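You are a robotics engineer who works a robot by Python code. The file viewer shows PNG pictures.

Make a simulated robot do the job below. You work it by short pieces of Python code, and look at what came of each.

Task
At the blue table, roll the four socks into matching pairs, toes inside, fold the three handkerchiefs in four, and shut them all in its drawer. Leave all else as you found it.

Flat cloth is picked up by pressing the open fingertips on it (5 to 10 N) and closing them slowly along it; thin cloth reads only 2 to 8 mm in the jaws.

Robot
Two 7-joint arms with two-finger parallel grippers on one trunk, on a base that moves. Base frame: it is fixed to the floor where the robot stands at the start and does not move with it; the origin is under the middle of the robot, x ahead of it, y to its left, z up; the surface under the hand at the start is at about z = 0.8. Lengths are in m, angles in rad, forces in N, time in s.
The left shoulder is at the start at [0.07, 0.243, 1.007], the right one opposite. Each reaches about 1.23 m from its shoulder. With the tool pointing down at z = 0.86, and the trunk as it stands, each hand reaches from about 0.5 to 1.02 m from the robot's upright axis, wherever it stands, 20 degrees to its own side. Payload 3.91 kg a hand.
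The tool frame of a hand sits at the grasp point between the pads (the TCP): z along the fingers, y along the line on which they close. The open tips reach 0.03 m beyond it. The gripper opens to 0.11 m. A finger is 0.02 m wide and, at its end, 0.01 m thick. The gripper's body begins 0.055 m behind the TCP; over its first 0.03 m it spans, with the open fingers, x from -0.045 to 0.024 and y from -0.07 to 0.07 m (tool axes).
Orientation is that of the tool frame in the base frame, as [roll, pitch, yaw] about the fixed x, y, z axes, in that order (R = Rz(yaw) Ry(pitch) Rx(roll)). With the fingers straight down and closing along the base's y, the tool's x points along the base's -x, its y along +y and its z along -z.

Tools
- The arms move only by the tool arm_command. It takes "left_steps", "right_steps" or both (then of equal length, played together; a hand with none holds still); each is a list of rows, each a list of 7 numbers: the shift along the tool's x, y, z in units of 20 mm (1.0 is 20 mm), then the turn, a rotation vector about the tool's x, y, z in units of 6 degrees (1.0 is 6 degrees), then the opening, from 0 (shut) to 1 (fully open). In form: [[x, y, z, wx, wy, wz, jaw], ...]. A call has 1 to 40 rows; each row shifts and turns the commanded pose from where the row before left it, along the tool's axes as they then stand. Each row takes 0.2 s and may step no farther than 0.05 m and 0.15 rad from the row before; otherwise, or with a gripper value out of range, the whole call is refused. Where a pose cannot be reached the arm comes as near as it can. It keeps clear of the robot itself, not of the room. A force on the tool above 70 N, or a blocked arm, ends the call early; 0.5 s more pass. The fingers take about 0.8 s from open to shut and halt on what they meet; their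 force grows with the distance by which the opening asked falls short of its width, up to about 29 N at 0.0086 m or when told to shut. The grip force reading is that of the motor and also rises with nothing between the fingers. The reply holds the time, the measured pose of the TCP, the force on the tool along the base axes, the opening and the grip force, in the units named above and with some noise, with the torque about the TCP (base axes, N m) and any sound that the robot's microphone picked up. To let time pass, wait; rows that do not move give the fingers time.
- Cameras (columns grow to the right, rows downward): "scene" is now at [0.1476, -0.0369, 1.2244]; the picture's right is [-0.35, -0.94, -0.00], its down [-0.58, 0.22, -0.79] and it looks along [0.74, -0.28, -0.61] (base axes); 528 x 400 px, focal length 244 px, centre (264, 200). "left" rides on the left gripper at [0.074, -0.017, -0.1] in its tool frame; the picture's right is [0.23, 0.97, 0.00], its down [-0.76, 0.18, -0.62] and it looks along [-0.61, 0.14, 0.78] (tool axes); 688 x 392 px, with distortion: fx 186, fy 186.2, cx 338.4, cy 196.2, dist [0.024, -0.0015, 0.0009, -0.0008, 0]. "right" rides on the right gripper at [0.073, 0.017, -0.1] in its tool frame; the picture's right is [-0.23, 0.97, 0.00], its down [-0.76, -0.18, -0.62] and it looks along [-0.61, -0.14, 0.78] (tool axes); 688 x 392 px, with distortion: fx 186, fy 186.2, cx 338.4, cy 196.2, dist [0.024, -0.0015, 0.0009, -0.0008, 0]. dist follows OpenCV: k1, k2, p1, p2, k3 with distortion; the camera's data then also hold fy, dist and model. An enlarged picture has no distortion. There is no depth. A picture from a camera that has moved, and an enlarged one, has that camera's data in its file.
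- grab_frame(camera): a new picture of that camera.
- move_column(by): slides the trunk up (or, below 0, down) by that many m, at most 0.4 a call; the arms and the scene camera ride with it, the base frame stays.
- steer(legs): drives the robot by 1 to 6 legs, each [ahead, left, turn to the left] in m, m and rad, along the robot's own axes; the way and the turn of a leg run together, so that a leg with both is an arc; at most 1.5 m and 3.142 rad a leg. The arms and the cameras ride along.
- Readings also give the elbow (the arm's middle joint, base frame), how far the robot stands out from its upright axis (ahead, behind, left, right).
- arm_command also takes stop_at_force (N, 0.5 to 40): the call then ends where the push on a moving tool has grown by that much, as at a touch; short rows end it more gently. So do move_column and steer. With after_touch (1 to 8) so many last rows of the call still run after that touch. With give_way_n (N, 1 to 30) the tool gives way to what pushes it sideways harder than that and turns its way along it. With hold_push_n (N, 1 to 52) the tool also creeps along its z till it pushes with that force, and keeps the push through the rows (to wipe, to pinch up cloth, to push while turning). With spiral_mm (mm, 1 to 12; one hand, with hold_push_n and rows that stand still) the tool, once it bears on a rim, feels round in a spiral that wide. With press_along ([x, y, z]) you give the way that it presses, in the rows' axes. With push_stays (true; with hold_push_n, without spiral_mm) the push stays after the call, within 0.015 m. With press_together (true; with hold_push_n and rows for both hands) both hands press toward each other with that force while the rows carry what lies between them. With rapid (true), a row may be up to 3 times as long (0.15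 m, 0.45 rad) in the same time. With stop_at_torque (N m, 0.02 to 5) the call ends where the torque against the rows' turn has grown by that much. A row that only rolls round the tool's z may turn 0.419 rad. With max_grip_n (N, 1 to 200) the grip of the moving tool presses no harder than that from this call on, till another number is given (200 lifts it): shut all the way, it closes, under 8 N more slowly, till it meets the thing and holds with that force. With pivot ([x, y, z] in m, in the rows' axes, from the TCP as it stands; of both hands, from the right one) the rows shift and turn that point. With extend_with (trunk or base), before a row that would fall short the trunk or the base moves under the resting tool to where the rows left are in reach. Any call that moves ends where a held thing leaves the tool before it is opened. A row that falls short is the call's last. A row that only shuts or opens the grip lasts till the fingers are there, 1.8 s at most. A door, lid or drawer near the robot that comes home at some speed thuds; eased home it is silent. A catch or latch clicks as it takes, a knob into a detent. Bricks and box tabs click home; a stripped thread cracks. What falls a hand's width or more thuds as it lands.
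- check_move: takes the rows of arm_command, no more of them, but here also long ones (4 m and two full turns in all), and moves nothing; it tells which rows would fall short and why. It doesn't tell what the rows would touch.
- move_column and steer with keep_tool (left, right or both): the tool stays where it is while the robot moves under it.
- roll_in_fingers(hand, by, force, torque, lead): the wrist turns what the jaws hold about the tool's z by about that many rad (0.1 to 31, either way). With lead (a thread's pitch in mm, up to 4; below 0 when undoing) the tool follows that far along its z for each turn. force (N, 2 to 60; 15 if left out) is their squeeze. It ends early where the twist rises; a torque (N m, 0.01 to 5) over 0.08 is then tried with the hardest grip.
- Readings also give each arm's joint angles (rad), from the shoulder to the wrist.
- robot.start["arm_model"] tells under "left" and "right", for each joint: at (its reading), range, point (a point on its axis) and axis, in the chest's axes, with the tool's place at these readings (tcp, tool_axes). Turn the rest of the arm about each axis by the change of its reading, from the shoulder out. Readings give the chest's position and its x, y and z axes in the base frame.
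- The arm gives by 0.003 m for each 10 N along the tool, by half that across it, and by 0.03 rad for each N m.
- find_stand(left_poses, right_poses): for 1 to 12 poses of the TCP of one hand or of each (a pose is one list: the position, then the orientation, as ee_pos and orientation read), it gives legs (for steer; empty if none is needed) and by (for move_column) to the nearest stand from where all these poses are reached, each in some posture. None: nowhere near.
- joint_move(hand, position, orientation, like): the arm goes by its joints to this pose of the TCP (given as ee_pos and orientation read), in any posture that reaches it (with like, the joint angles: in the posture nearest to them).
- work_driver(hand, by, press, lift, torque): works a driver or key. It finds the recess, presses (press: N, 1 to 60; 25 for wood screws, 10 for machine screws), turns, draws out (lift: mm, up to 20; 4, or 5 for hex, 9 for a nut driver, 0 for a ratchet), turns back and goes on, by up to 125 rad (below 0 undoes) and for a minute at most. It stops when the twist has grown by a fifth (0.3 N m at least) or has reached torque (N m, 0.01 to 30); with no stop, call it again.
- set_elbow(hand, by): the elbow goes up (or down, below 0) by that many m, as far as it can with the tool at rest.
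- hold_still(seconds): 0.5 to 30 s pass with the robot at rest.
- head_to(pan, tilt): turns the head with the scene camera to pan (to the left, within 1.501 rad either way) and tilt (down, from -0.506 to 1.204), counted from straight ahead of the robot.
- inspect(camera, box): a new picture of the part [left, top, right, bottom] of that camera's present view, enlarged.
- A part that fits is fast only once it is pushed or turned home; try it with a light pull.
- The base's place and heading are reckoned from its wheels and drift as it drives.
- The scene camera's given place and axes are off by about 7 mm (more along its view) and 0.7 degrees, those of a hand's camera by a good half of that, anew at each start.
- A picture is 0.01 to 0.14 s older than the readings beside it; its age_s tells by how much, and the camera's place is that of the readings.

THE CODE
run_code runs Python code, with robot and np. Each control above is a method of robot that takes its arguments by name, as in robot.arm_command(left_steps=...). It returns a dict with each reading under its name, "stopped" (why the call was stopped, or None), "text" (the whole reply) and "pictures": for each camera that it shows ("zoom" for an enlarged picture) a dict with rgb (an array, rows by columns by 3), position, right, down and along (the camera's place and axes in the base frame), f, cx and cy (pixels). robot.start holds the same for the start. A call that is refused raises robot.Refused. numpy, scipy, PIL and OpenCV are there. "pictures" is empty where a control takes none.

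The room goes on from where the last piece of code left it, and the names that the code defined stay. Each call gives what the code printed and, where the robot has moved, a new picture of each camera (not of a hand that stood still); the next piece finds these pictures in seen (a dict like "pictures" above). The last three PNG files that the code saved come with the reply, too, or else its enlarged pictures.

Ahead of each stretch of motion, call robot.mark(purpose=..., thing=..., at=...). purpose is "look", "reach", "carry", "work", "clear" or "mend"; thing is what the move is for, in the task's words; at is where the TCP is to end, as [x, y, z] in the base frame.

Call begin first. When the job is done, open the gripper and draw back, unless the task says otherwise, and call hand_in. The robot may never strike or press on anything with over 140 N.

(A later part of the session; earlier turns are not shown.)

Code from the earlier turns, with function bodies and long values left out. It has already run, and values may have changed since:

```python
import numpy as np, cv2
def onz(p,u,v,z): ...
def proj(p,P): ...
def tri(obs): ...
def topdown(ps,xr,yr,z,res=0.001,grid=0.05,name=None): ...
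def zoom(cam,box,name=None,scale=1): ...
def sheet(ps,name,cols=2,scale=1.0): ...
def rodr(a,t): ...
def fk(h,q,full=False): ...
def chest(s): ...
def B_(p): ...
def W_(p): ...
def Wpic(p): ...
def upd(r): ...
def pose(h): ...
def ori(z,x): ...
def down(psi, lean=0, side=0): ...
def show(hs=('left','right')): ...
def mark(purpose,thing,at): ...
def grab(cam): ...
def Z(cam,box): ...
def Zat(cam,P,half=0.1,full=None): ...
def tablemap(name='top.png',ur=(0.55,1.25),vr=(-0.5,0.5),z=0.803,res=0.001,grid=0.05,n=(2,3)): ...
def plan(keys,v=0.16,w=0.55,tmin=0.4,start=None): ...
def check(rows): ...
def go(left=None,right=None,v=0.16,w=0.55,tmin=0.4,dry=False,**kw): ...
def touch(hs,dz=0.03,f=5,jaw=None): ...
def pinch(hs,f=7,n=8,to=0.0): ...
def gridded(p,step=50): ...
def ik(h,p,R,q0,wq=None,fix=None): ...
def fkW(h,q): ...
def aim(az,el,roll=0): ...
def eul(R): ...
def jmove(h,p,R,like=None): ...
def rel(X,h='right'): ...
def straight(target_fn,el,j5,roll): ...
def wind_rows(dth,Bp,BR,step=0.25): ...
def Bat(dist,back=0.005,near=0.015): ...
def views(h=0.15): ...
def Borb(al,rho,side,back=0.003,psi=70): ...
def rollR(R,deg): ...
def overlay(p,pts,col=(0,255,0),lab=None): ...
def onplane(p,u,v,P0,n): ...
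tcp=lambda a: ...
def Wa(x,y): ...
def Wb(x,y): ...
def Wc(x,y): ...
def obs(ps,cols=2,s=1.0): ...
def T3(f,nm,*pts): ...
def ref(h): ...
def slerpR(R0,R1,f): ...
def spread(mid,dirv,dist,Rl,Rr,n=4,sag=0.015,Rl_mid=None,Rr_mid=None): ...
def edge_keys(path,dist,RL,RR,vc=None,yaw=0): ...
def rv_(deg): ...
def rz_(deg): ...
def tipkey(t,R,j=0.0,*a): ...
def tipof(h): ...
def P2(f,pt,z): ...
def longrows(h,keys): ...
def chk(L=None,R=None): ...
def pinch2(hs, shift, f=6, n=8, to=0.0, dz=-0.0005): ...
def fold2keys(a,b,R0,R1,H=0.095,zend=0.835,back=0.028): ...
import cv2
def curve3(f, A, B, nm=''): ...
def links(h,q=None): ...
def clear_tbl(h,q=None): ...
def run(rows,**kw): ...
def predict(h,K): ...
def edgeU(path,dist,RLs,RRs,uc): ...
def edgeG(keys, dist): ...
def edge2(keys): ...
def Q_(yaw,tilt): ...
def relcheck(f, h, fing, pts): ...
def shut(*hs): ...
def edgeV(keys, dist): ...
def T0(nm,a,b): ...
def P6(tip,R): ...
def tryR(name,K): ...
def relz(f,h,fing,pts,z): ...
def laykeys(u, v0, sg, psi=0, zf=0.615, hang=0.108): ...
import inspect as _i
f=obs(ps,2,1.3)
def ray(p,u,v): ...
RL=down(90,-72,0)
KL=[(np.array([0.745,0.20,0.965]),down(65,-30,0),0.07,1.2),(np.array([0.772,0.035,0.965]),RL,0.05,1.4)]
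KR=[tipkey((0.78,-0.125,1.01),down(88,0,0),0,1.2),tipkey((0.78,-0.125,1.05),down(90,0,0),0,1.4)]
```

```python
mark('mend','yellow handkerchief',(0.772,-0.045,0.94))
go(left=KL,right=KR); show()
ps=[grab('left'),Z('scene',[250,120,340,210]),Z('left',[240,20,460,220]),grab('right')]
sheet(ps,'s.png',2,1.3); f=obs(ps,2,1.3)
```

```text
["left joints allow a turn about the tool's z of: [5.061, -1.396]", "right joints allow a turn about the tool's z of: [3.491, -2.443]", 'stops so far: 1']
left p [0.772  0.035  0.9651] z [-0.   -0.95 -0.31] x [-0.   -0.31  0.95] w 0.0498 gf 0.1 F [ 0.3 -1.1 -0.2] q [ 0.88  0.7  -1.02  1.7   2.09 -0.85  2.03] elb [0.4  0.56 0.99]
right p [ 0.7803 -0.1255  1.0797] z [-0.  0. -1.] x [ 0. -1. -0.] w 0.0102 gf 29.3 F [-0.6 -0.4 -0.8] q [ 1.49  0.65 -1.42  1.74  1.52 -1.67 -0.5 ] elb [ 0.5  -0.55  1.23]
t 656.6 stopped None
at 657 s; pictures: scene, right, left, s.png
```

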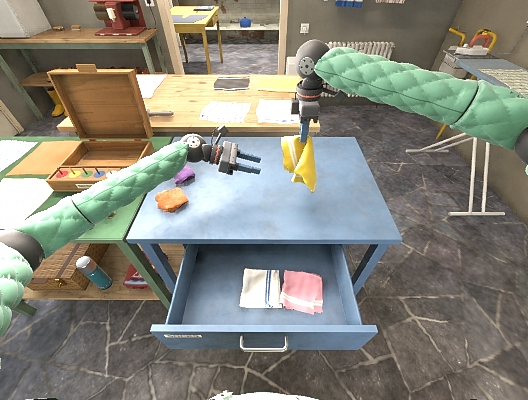

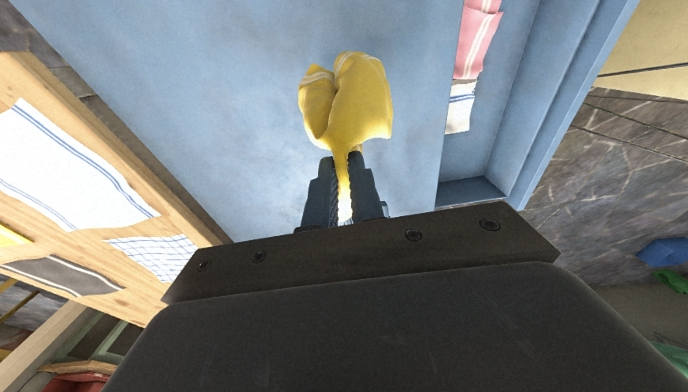

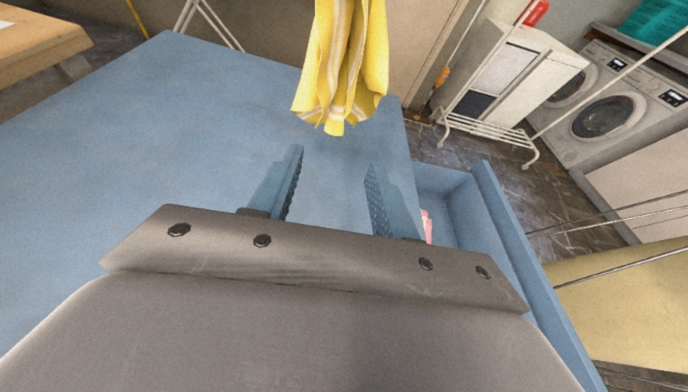

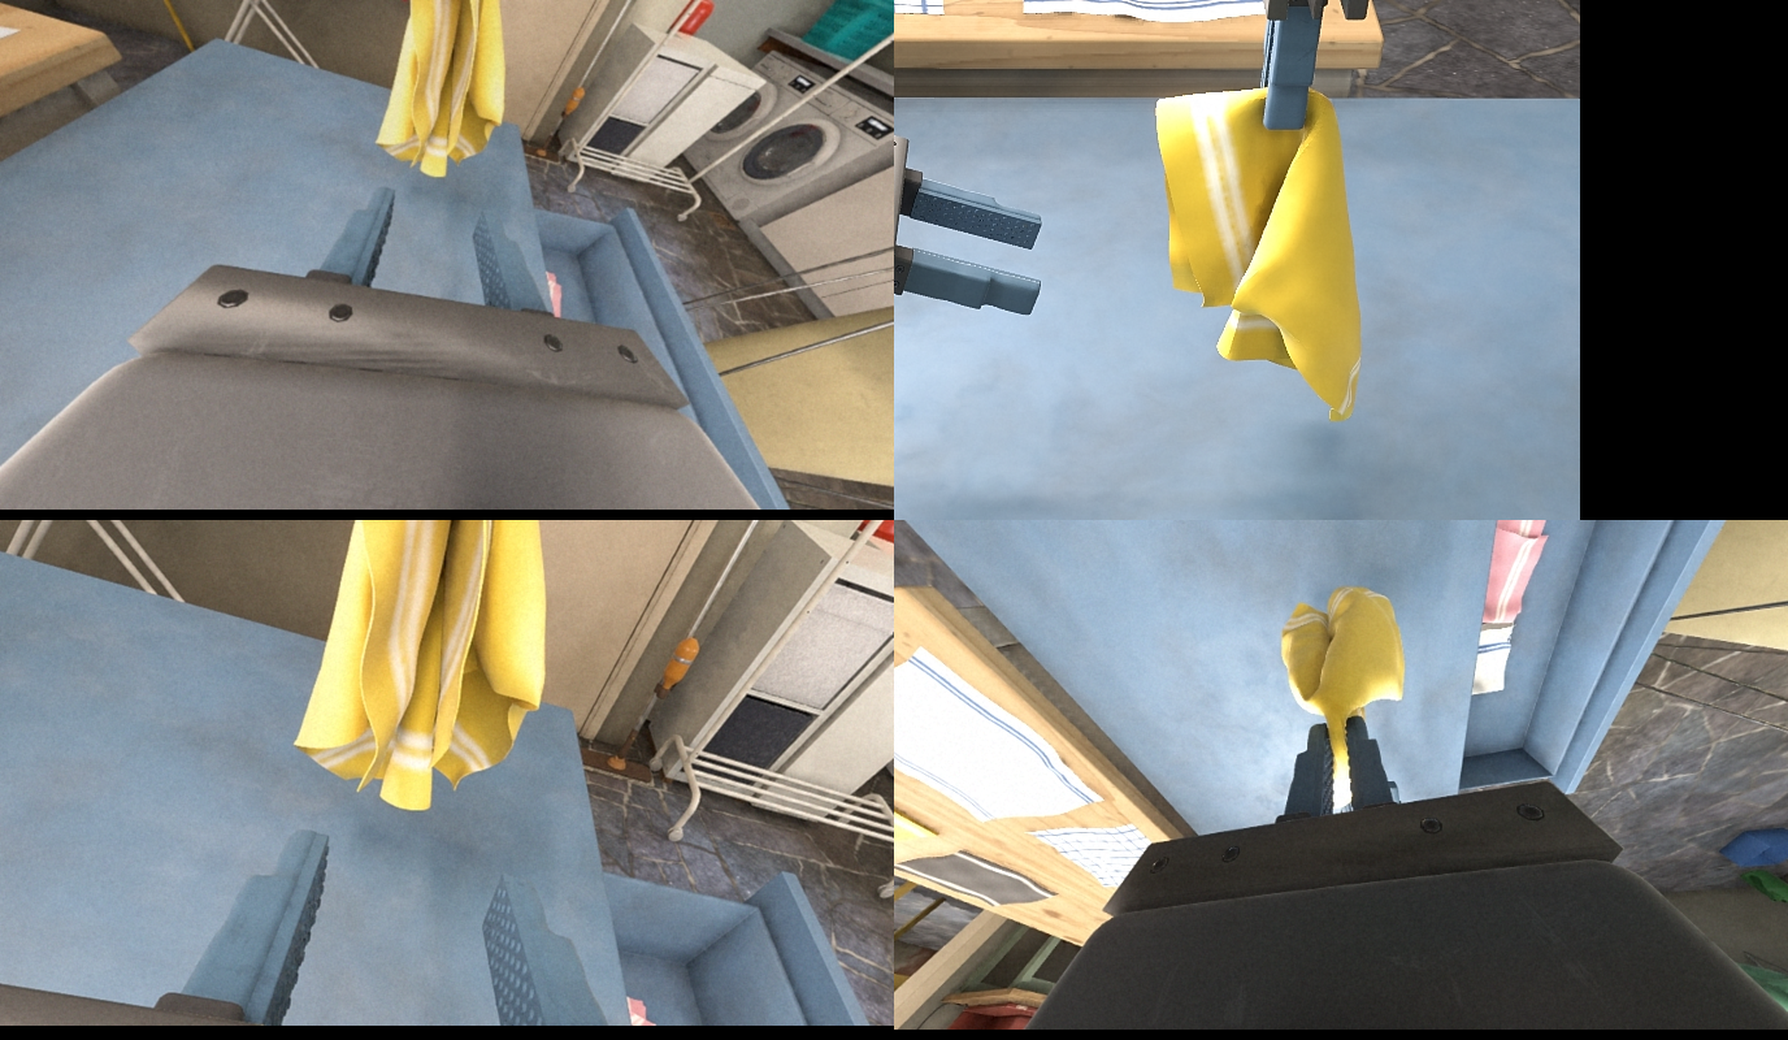

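```python
E=T3(f,'inner end',(405,808),(1220,354))
T3(f,'inner stripe',(413,742),(1236,322))
T3(f,'Q4 corner',(358,792),(1174,290))
T3(f,'Q1 corner',(437,785),(1203,306))
T3(f,'cone tip',(540,707),(1233,305))
T3(f,'L far fing top',(325,836),(1041,219))
T3(f,'L near fing top',(503,877),(1040,283))
p,R=pose('left'); t=tipof('left'); print(t+0.01*R[:,0]+0.025*R[:,1], t+0.01*R[:,0]-0.025*R[:,1])
ps=[Z('left',[285,60,395,150]),Z('scene',[275,150,320,195])]
sheet(ps,'s.png',2,1.3); f=obs(ps,2,1.3)
```

```text
inner end [ 0.772  -0.1075  0.8904] [5. 5.]
inner stripe [ 0.7729 -0.116   0.9202] [9.1 9.1]
Q4 corner [ 0.7978 -0.0786  0.9179] [3.6 3.6]
Q1 corner [ 0.7644 -0.0902  0.928 ] [1.2 1.2]
cone tip [ 0.7268 -0.103   0.9646] [2.7 2.7]
L far fing top [0.8024 0.0024 0.9654] [1.7 1.7]
L near fing top [0.7468 0.0022 0.9632] [2.2 2.2]
[0.74693524 0.0034959  0.96513362] [0.79693501 0.00335624 0.96519009]
at 657 s; pictures: s.png
```

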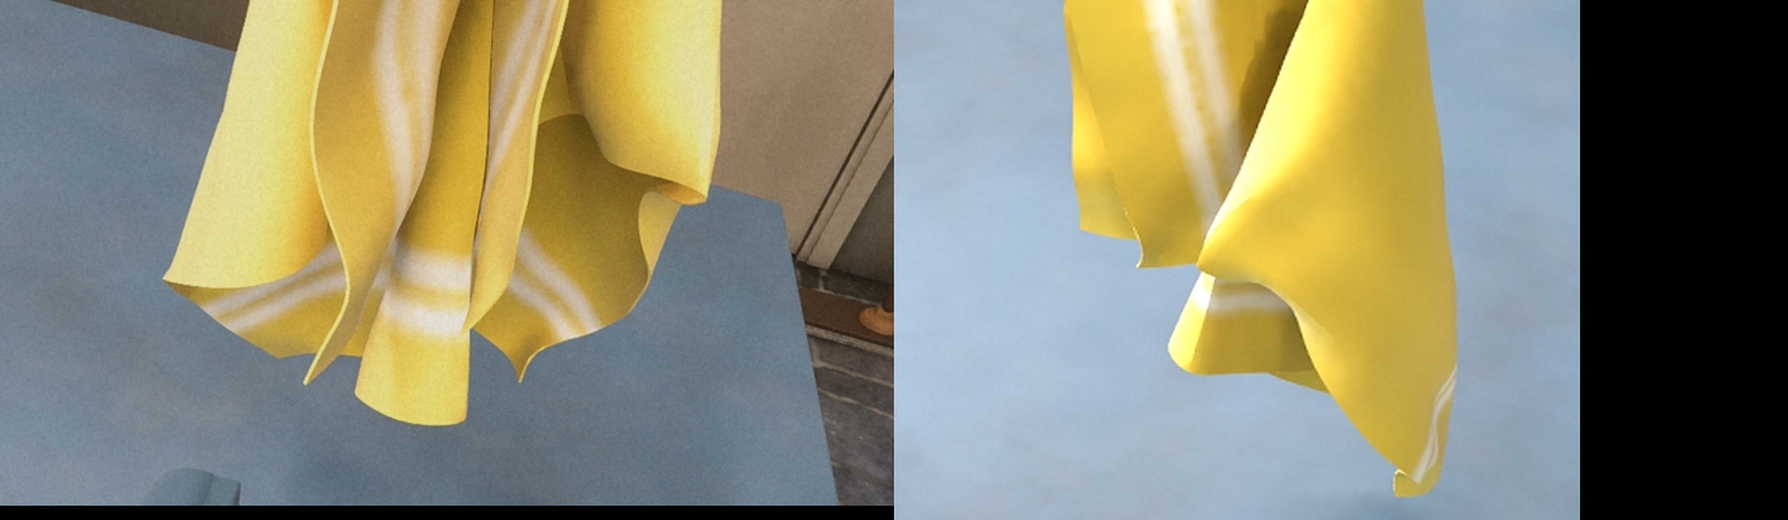

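```python
RL=down(90,-81,0)
KL=[tipkey((0.776,-0.04,0.912),RL,0.042,0.7),tipkey((0.776,-0.078,0.902),RL,0.040,0.5)]
predict('left',KL+[tipkey((0.776,-0.128,0.90),RL,0.04)])
go(left=KL); show()
ps=[Z('left',[260,60,460,220]),Z('scene',[260,140,320,200])]
sheet(ps,'s.png',2,1.3); f=obs(ps,2,1.3)
```

```text
left [ 0.76  0.58 -0.95  1.6   2.18 -0.82  1.85] [0.4  0.51 0.93] (0.127, 0.14)
left [ 0.76  0.53 -0.98  1.58  2.15 -0.79  1.85] [0.41 0.49 0.92] (0.117, 0.131)
left [ 0.79  0.46 -1.02  1.56  2.11 -0.75  1.88] [0.42 0.45 0.92] (0.112, 0.128)
["left joints allow a turn about the tool's z of: [4.887, -1.571]", 'stops so far: 1']
left p [ 0.7762 -0.05    0.9068] z [-0.   -0.99 -0.15] x [-0.   -0.15  0.99] w 0.0398 gf 0.0 F [-0.1 -1.1 -0.3] q [ 0.77  0.53 -0.98  1.58  2.16 -0.79  1.84] elb [0.4  0.48 0.92]
right p [ 0.7803 -0.1263  1.0796] z [-0.  0. -1.] x [ 0. -1. -0.] w 0.0102 gf 29.2 F [-0.5 -0.6 -0.7] q [ 1.49  0.65 -1.42  1.74  1.52 -1.67 -0.5 ] elb [ 0.5  -0.55  1.23]
t 658.7 stopped None
at 659 s; pictures: scene, left, s.png
```

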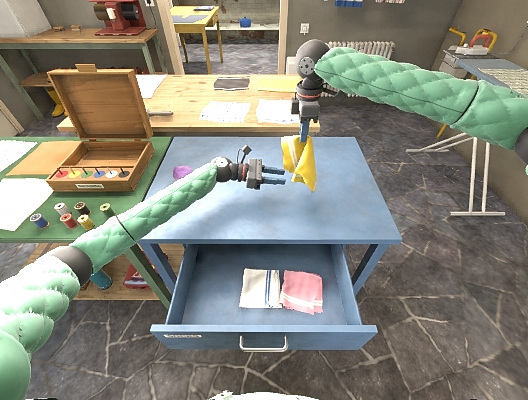

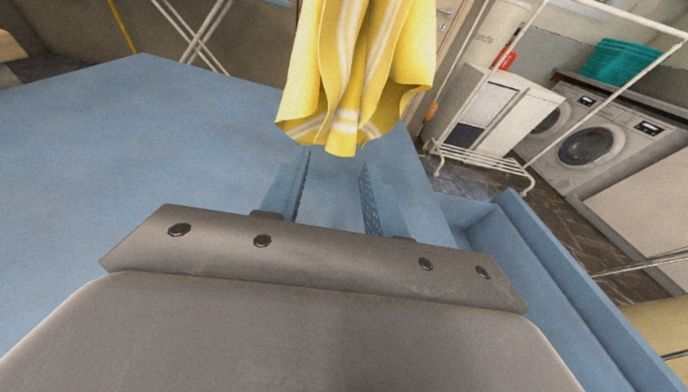

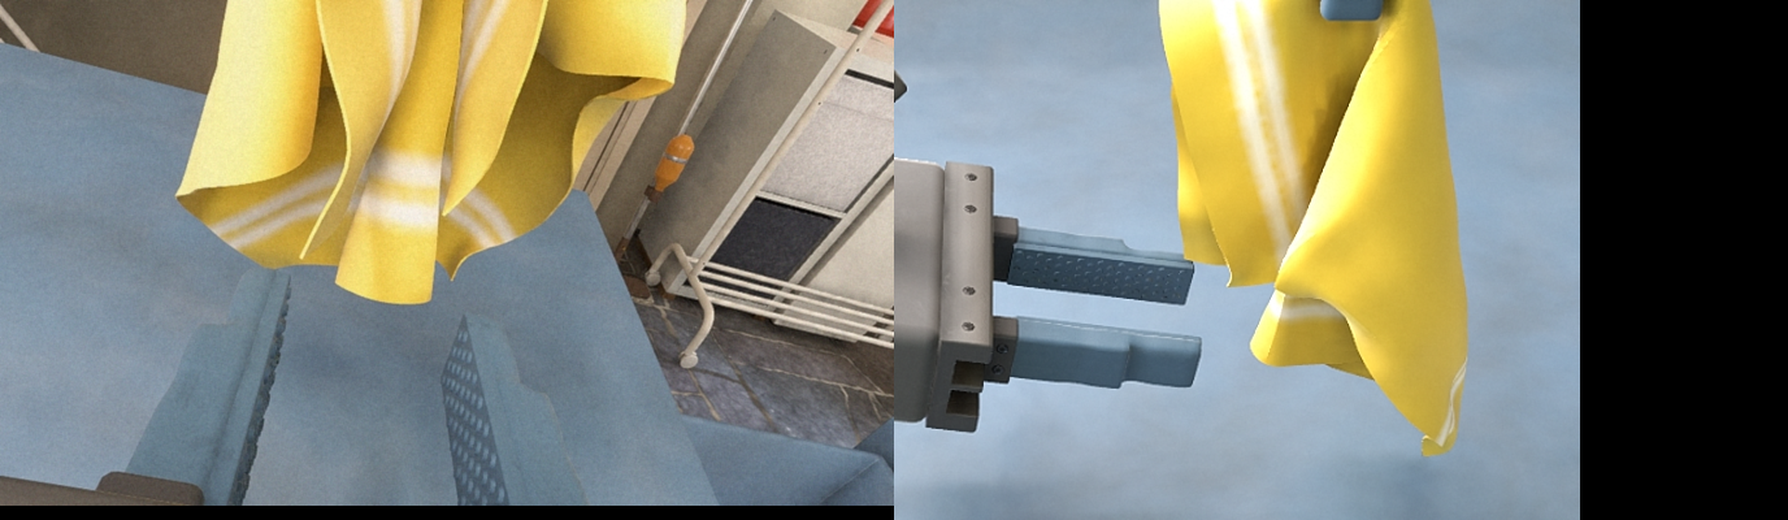

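```python
T3(f,'inner end',(395,303),(1253,352))
T3(f,'inner end near side',(432,298),(1266,365))
T3(f,'Q4 corner',(302,259),(1186,258))
T3(f,'Q1 corner',(444,216),(1230,286))
T3(f,'L far fing top',(291,275),(1194,263))
T3(f,'L near fing top',(464,316),(1201,337))
p,R=pose('left'); t=tipof('left'); print(t+0.01*R[:,0]+0.02*R[:,1], t+0.01*R[:,0]-0.02*R[:,1])
```

```text
inner end [ 0.7699 -0.1057  0.8933] [3.3 3.3]
inner end near side [ 0.7592 -0.1097  0.8954] [2.9 2.9]
Q4 corner [ 0.7974 -0.0784  0.919 ] [2.7 2.7]
Q1 corner [ 0.767  -0.0929  0.9295] [2.5 2.5]
L far fing top [ 0.8001 -0.0817  0.913 ] [1.7 1.7]
L near fing top [ 0.7568 -0.0821  0.9113] [1.9 1.9]
[ 0.75611273 -0.08111185  0.9120182 ] [ 0.79611242 -0.08118696  0.91215663]
at 659 s; pictures: none, as the robot has not moved
```

```python
go(left=[tipkey((0.770,-0.10,0.902),RL,0.040,0.4),tipkey((0.769,-0.126,0.902),RL,0.036,0.5)])
shut('left'); show()
ps=[Z('left',[260,60,460,220]),Z('scene',[260,140,320,200])]
sheet(ps,'s.png',2,1.3); f=obs(ps,2,1.3)
```

```text
["left joints allow a turn about the tool's z of: [4.887, -1.571]", 'stops so far: 1']
["left joints allow a turn about the tool's z of: [4.887, -1.571]", 'stops so far: 1']
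left p [ 0.7695 -0.0963  0.9068] z [ 0.   -0.99 -0.15] x [ 0.01 -0.15  0.99] w 0.0022 gf 28.9 F [-0.1 -1.3  0. ] q [ 0.79  0.48 -1.03  1.58  2.12 -0.72  1.89] elb [0.42 0.46 0.92]
right p [ 0.7804 -0.1267  1.0795] z [-0.  0. -1.] x [ 0. -1. -0.] w 0.0102 gf 28.3 F [-0.6 -0.7 -0.7] q [ 1.49  0.65 -1.42  1.74  1.52 -1.67 -0.5 ] elb [ 0.5  -0.55  1.23]
t 661.0 stopped None
at 662 s; pictures: scene, left, s.png
```

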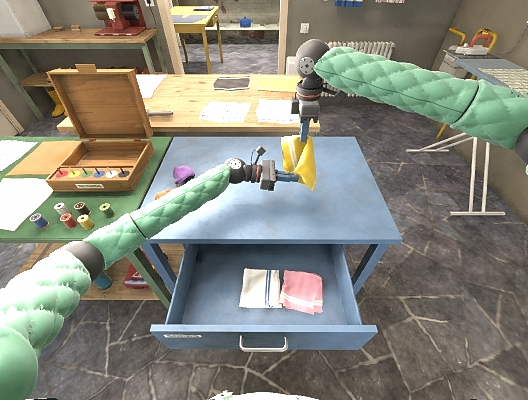

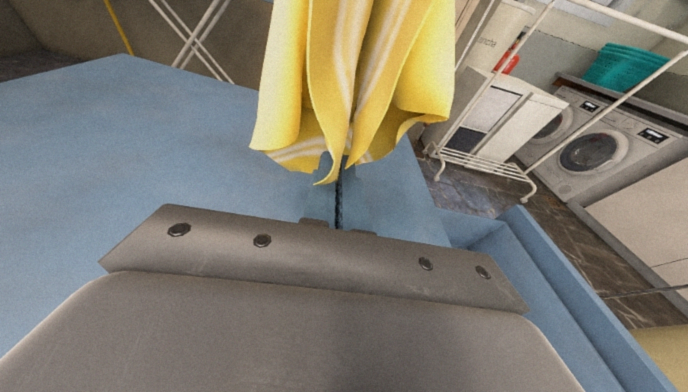

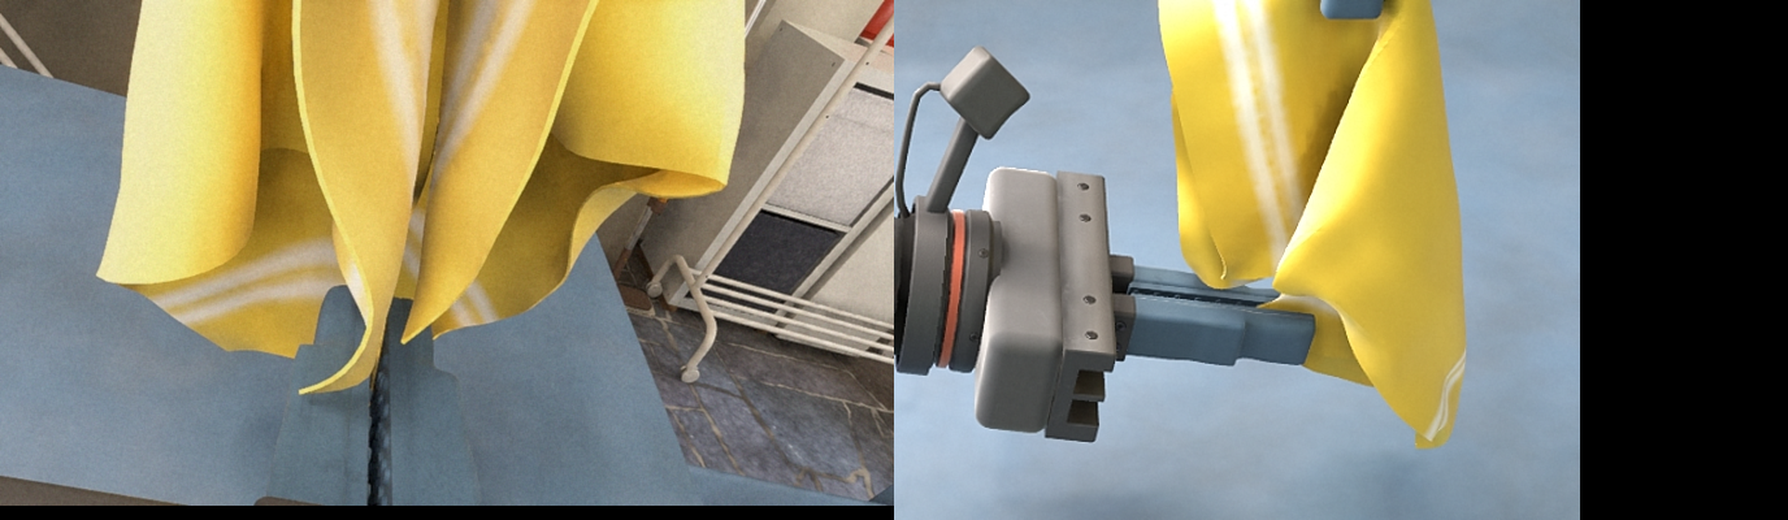

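```python
KL=[tipkey((0.774,-0.084,0.936),down(90,-70,0),0,0.9),tipkey((0.778,-0.054,0.99),down(90,-57,0),0,0.9),tipkey((0.78,-0.045,1.046),down(90,-45,0),0,0.9)]
predict('left',KL); print(go(left=KL,dry=True)['text'])
go(left=KL); show()
ps=[grab('left'),Z('scene',[260,110,340,190]),Z('right',[240,20,460,220])]
sheet(ps,'s.png',2,1.3); f=obs(ps,2,1.3)
```

```text
left [ 0.94  0.59 -1.13  1.66  1.99 -0.76  2.12] [0.45 0.51 0.99] (0.187, 0.201)
left [ 1.12  0.64 -1.22  1.72  1.84 -0.88  2.37] [0.47 0.53 1.07] (0.268, 0.283)
left [ 1.29  0.63 -1.28  1.74  1.76 -1.04  2.56] [0.5  0.53 1.14] (0.334, 0.348)
14 rows; every row is in reach
every row is in reach
["left joints allow a turn about the tool's z of: [5.411, -0.524]", 'stops so far: 1']
left p [ 0.7788 -0.023   1.0674] z [ 0.   -0.7  -0.71] x [ 0.   -0.71  0.7 ] w 0.0022 gf 29.1 F [ 0.  -0.7 -0.7] q [ 1.31  0.64 -1.31  1.75  1.78 -1.02  2.56] elb [0.5  0.53 1.15]
right p [ 0.7804 -0.1262  1.0795] z [-0.  0. -1.] x [ 0. -1. -0.] w 0.0102 gf 29.1 F [-0.6 -0.2 -0.4] q [ 1.49  0.65 -1.42  1.74  1.52 -1.67 -0.5 ] elb [ 0.5  -0.55  1.23]
t 665.1 stopped None
at 666 s; pictures: scene, left, s.png
```

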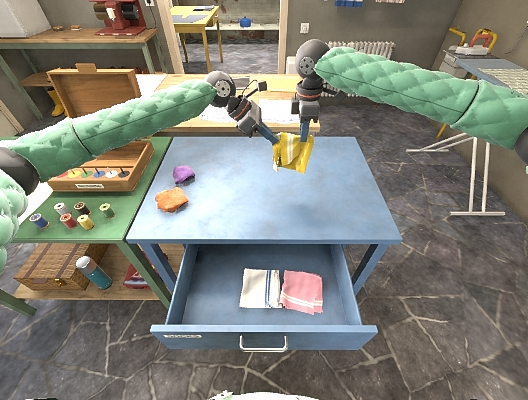

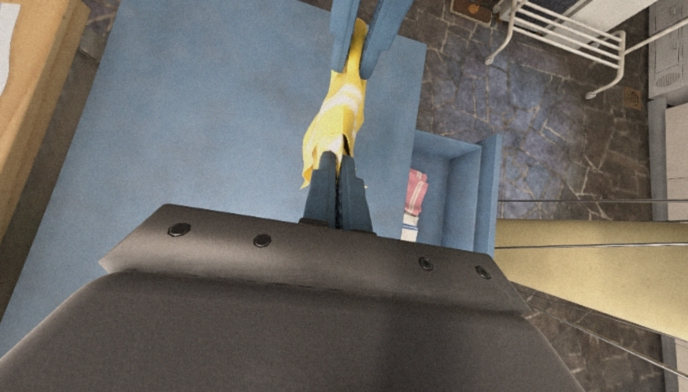

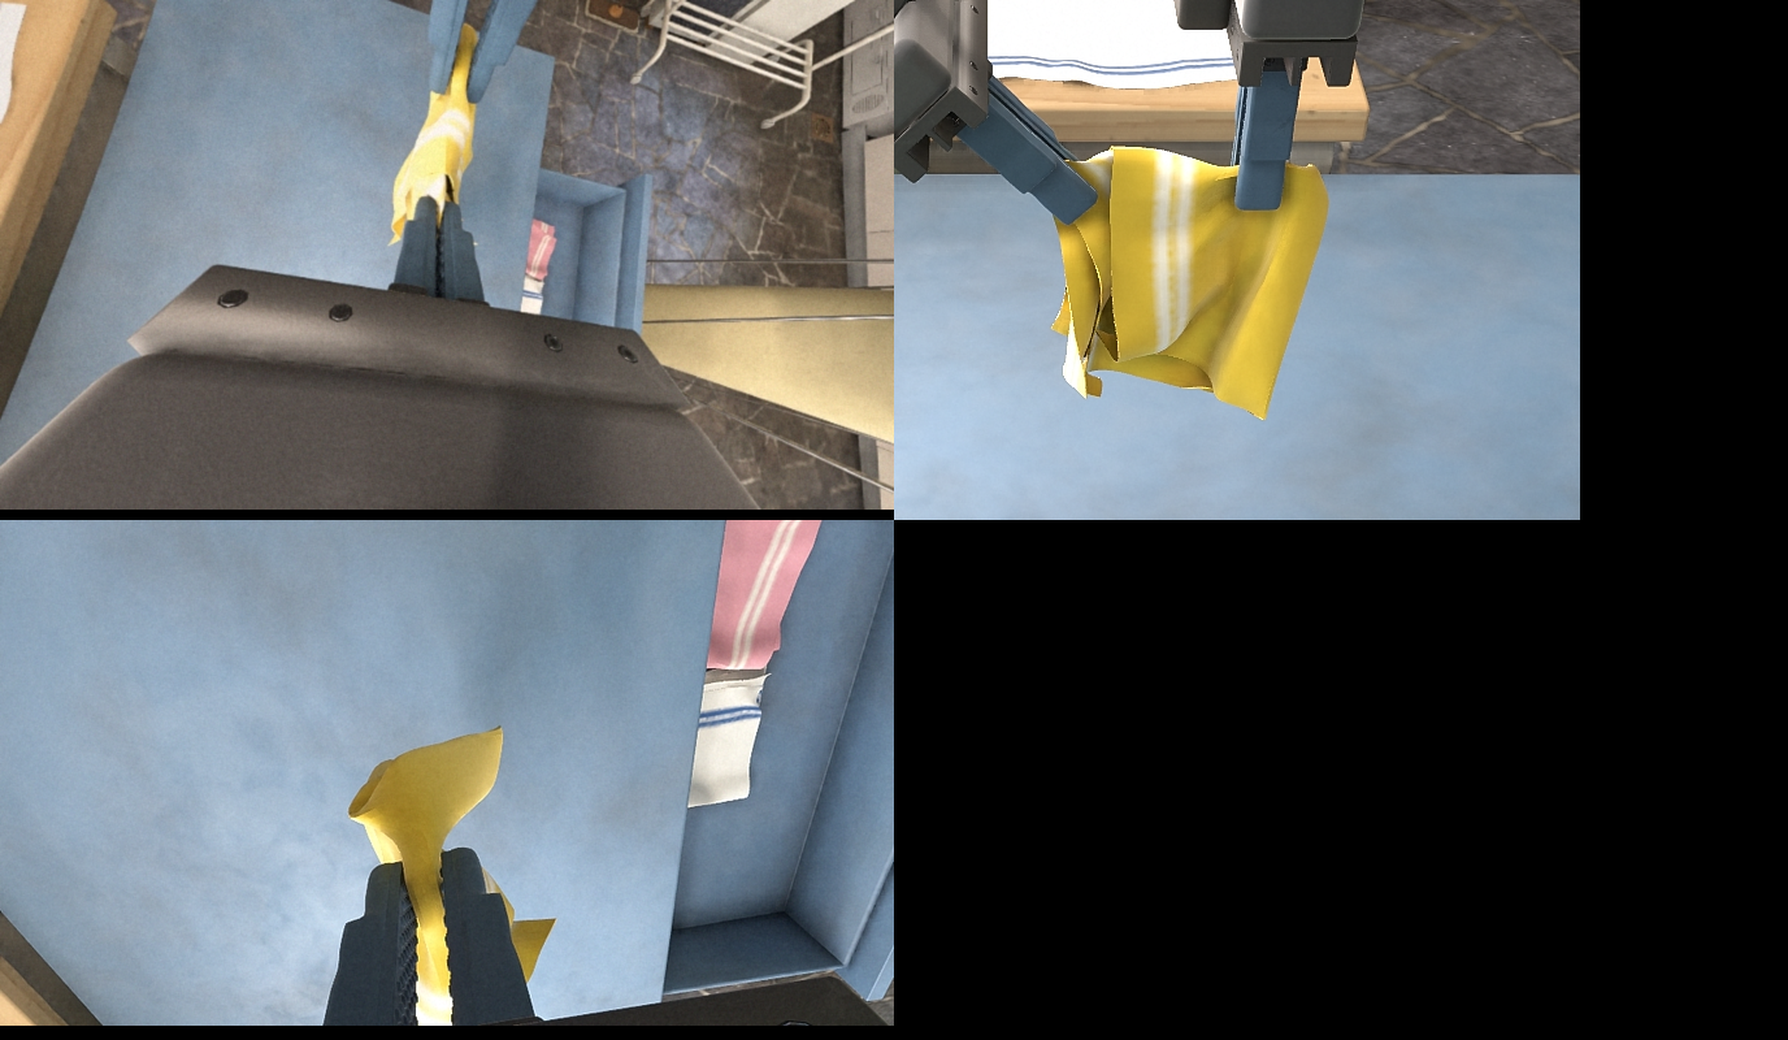

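```python
u0=0.775
pts=[(0.004,0.132,1.0),(0.032,0.104,0.6),(0.090,0.052,0.9),(0.118,0.029,0.7)]
RR=down(90,0,0); RL=down(90,-45,0)
KR=[tipkey((u0+a,-0.126,0.80+h),RR,0,t_) for a,h,t_ in pts]
KL=[tipkey((u0+a,-0.049,0.80+h-0.006),RL,0,t_) for a,h,t_ in pts]
predict('left',KL); predict('right',KR); print(go(left=KL,right=KR,dry=True)['text'])
```

```text
left [ 1.19  0.62 -1.36  1.69  1.71 -0.93  2.46] [0.49 0.52 1.09] (0.281, 0.288)
left [ 1.17  0.58 -1.36  1.6   1.73 -0.93  2.38] [0.5  0.51 1.08] (0.261, 0.261)
left [ 1.13  0.5  -1.34  1.39  1.78 -0.95  2.22] [0.51 0.47 1.05] (0.209, 0.209)
left [ 1.12  0.45 -1.33  1.27  1.81 -0.97  2.14] [0.52 0.44 1.04] (0.187, 0.186)
right [ 1.38  0.65 -1.49  1.73  1.4  -1.55 -0.5 ] [ 0.5  -0.54  1.17] (0.359, 0.359)
right [ 1.36  0.61 -1.5   1.64  1.38 -1.52 -0.56] [ 0.51 -0.53  1.16] (0.331, 0.331)
right [ 1.32  0.53 -1.52  1.44  1.36 -1.46 -0.67] [ 0.52 -0.49  1.14] (0.28, 0.28)
right [ 1.31  0.49 -1.52  1.33  1.36 -1.43 -0.73] [ 0.53 -0.47  1.13] (0.257, 0.257)
16 rows; every row is in reach
every row is in reach
at 666 s; pictures: scene
```

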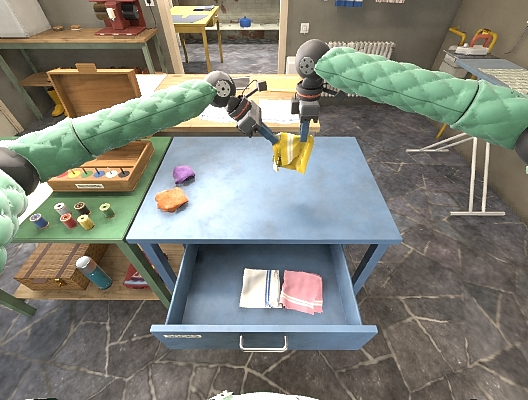

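```python
mark('mend','yellow handkerchief',(0.893,-0.126,0.859))
go(left=KL,right=KR); show()
ps=[Z('left',[240,20,500,240]),Z('scene',[255,145,335,215]),Z('right',[240,20,560,240])]
sheet(ps,'s.png',2,1.3); f=obs(ps,2,1.3)
```

```text
["left joints allow a turn about the tool's z of: [5.061, -0.873]", "right joints allow a turn about the tool's z of: [3.84, -2.269]", 'stops so far: 1']
left p [ 0.8942 -0.0293  0.8447] z [ 0.   -0.7  -0.71] x [-0.   -0.71  0.7 ] w 0.0022 gf 28.9 F [-0.  -0.5 -0.6] q [ 1.13  0.45 -1.34  1.27  1.81 -0.96  2.14] elb [0.51 0.44 1.05]
right p [ 0.8937 -0.1253  0.8593] z [-0.  0. -1.] x [ 0. -1. -0.] w 0.0102 gf 28.7 F [-0.9 -0.6 -0.4] q [ 1.31  0.49 -1.53  1.34  1.36 -1.43 -0.73] elb [ 0.53 -0.47  1.13]
t 670.4 stopped None
at 670 s; pictures: scene, right, left, s.png
```

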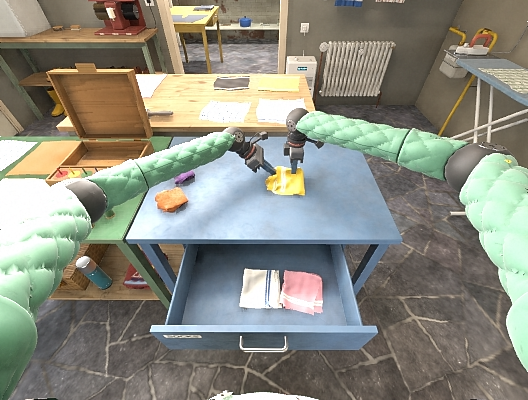

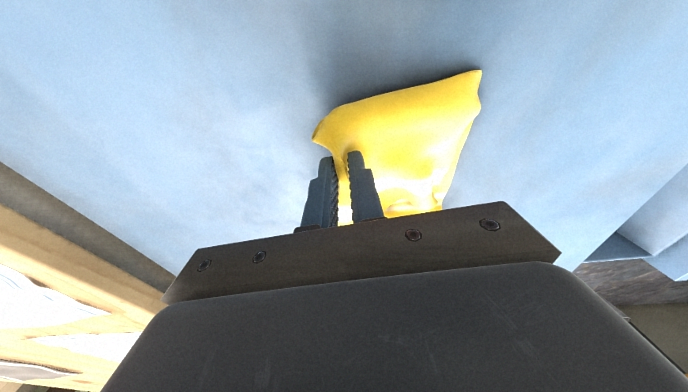

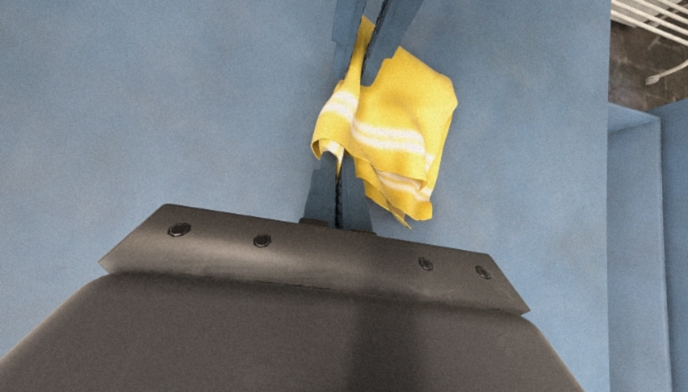

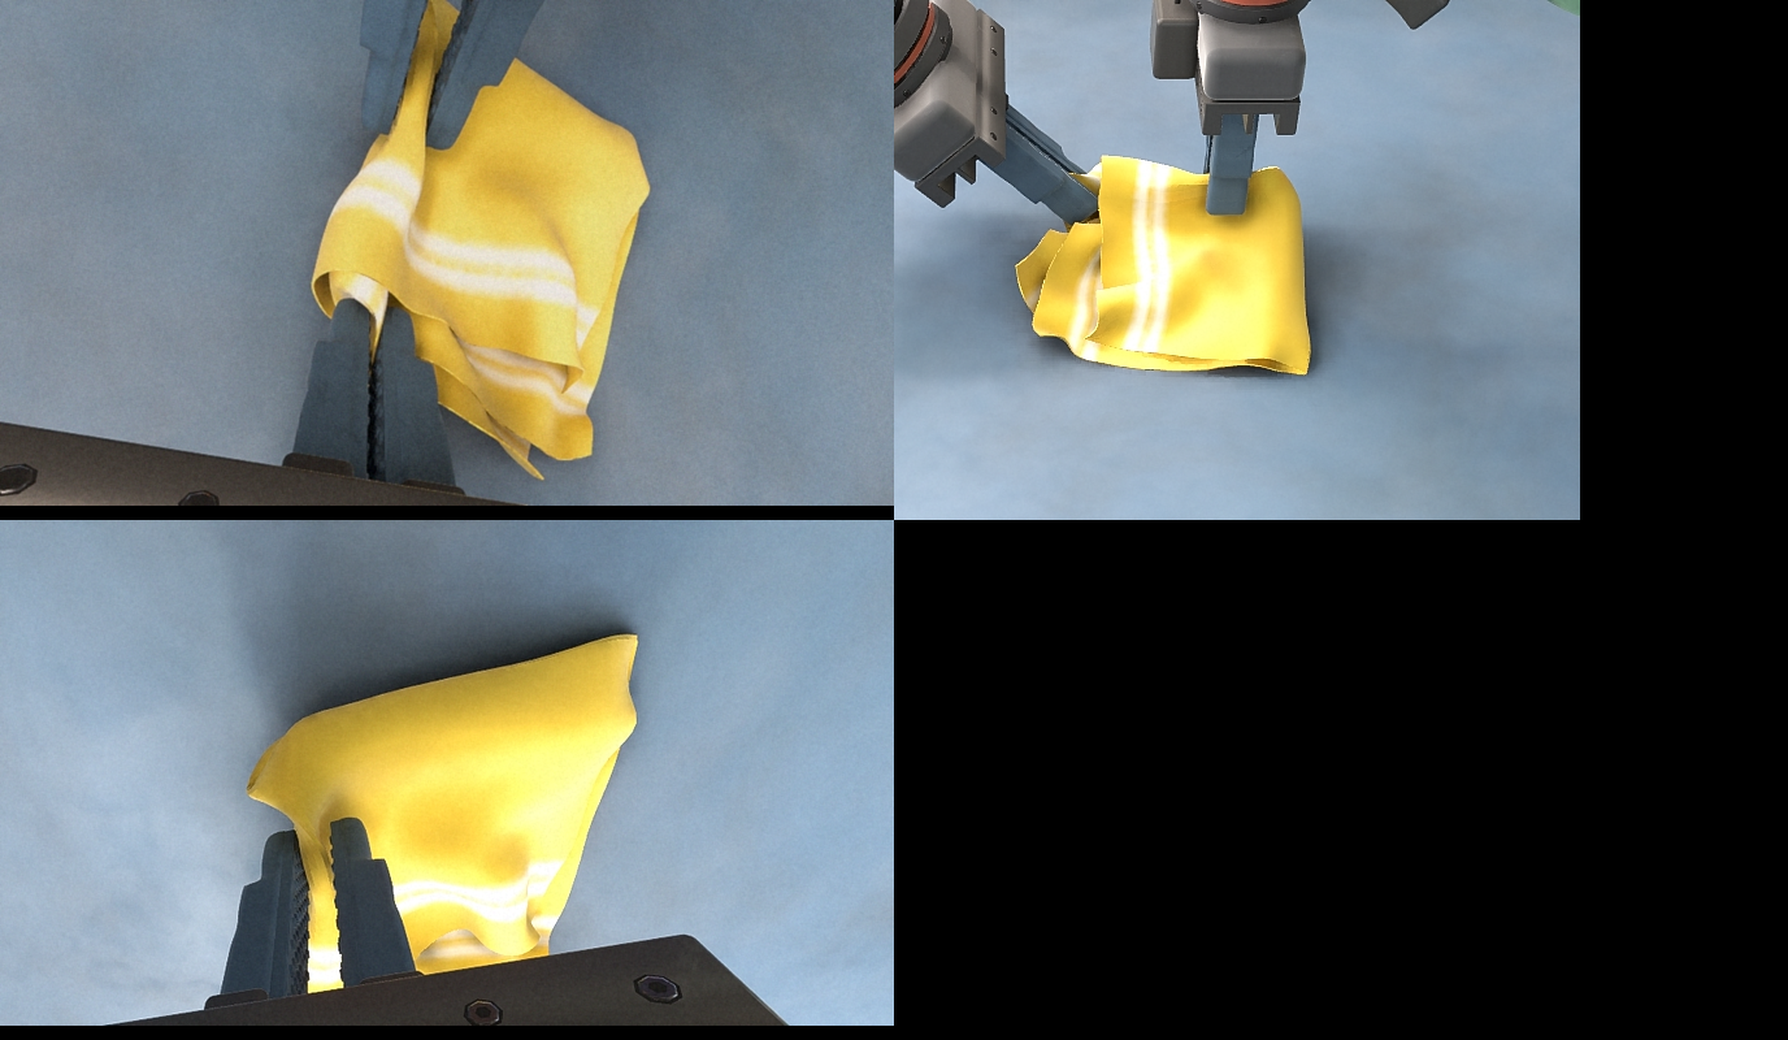

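```python
T3(f,'Q1-Q2 fold end',(649,189),(1308,373),(636,637))
T3(f,'C',(1280,168),(248,790))
T3(f,'outer spine end',(328,271),(1102,157))
T3(f,'Q2 corner',(590,455),(1035,332))
T3(f,'Q3 corner',(542,478),(1016,265))
T3(f,'Q1 edge bulge',(580,367),(1098,292))
ps=[Z('left',[350,110,470,240]),Z('scene',[262,158,312,204])]
sheet(ps,'s.png',2,1.3); f=obs(ps,2,1.3)
```

```text
Q1-Q2 fold end [ 0.7805 -0.1582  0.801 ] [6.1 4.2 3.2]
C [ 0.904  -0.1555  0.8391] [0. 0.]
outer spine end [ 0.9142 -0.0614  0.8401] [2. 2.]
Q2 corner [ 0.8036 -0.0231  0.8138] [1.6 1.6]
Q3 corner [ 0.8335 -0.0123  0.8329] [0.3 0.3]
Q1 edge bulge [ 0.8199 -0.0542  0.8263] [0.2 0.2]
at 670 s; pictures: s.png
```

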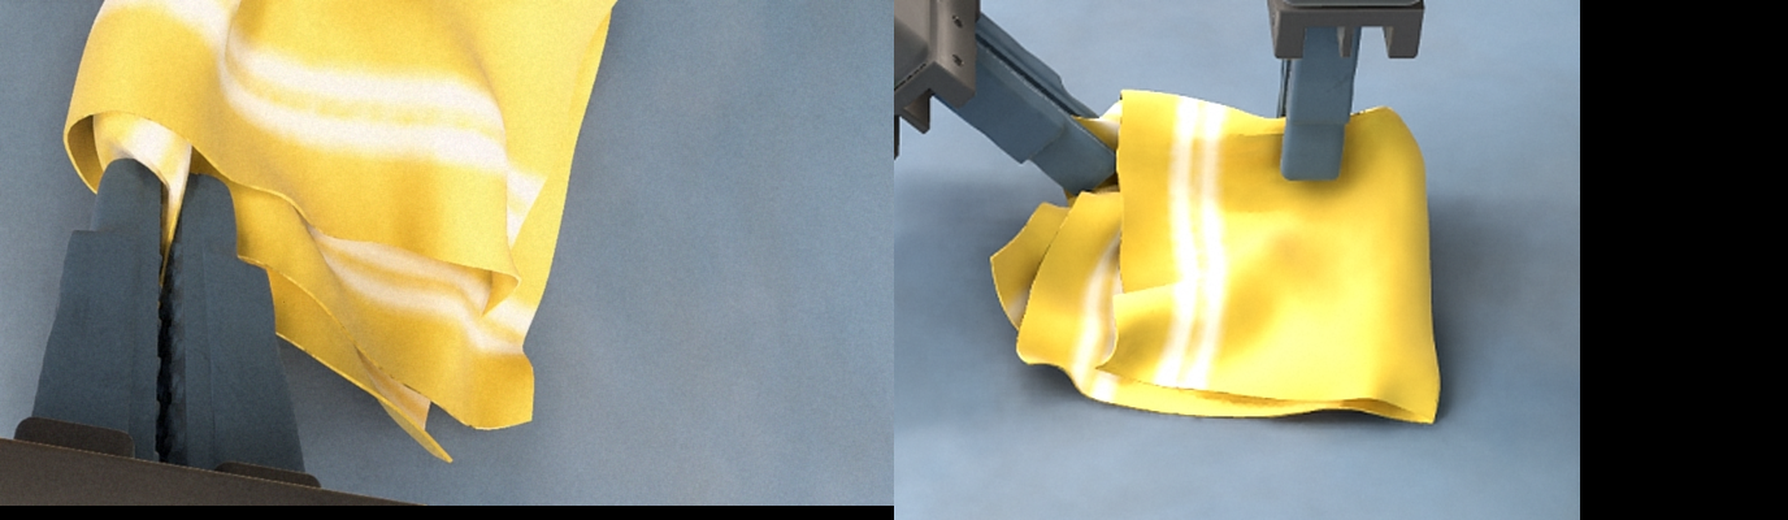

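```python
KR=[tipkey((0.865,-0.126,0.86),RR,0,0.6),tipkey((0.82,-0.126,0.925),RR,0,0.7),tipkey((0.80,-0.126,0.96),RR,0,0.6)]
RL2=down(90,-50,0)
KL=[tipkey((0.865,-0.056,0.850),RL,0,0.6),tipkey((0.82,-0.066,0.911),RL2,0,0.7),tipkey((0.80,-0.070,0.945),RL2,0,0.6)]
print(go(left=KL,right=KR,dry=True)['text'])
go(left=KL,right=KR); show()
ps=[Z('left',[240,20,500,240]),Z('scene',[262,140,332,210]),Z('right',[240,20,500,240])]
sheet(ps,'s.png',2,1.3); f=obs(ps,2,1.3)
```

```text
10 rows; every row is in reach
every row is in reach
["left joints allow a turn about the tool's z of: [5.411, -0.698]", "right joints allow a turn about the tool's z of: [3.491, -2.443]", 'stops so far: 1']
left p [ 0.7991 -0.0463  0.9647] z [ 0.   -0.77 -0.64] x [-0.   -0.64  0.77] w 0.0022 gf 29.2 F [ 0.1 -0.5 -0.4] q [ 1.17  0.58 -1.31  1.64  1.78 -0.9   2.4 ] elb [0.49 0.5  1.08]
right p [ 0.7995 -0.1257  0.99  ] z [-0.  0. -1.] x [ 0. -1. -0.] w 0.0102 gf 29.0 F [-0.7 -0.5 -0.6] q [ 1.41  0.63 -1.47  1.68  1.43 -1.58 -0.54] elb [ 0.5  -0.54  1.19]
t 672.8 stopped None
at 674 s; pictures: scene, right, left, s.png
```

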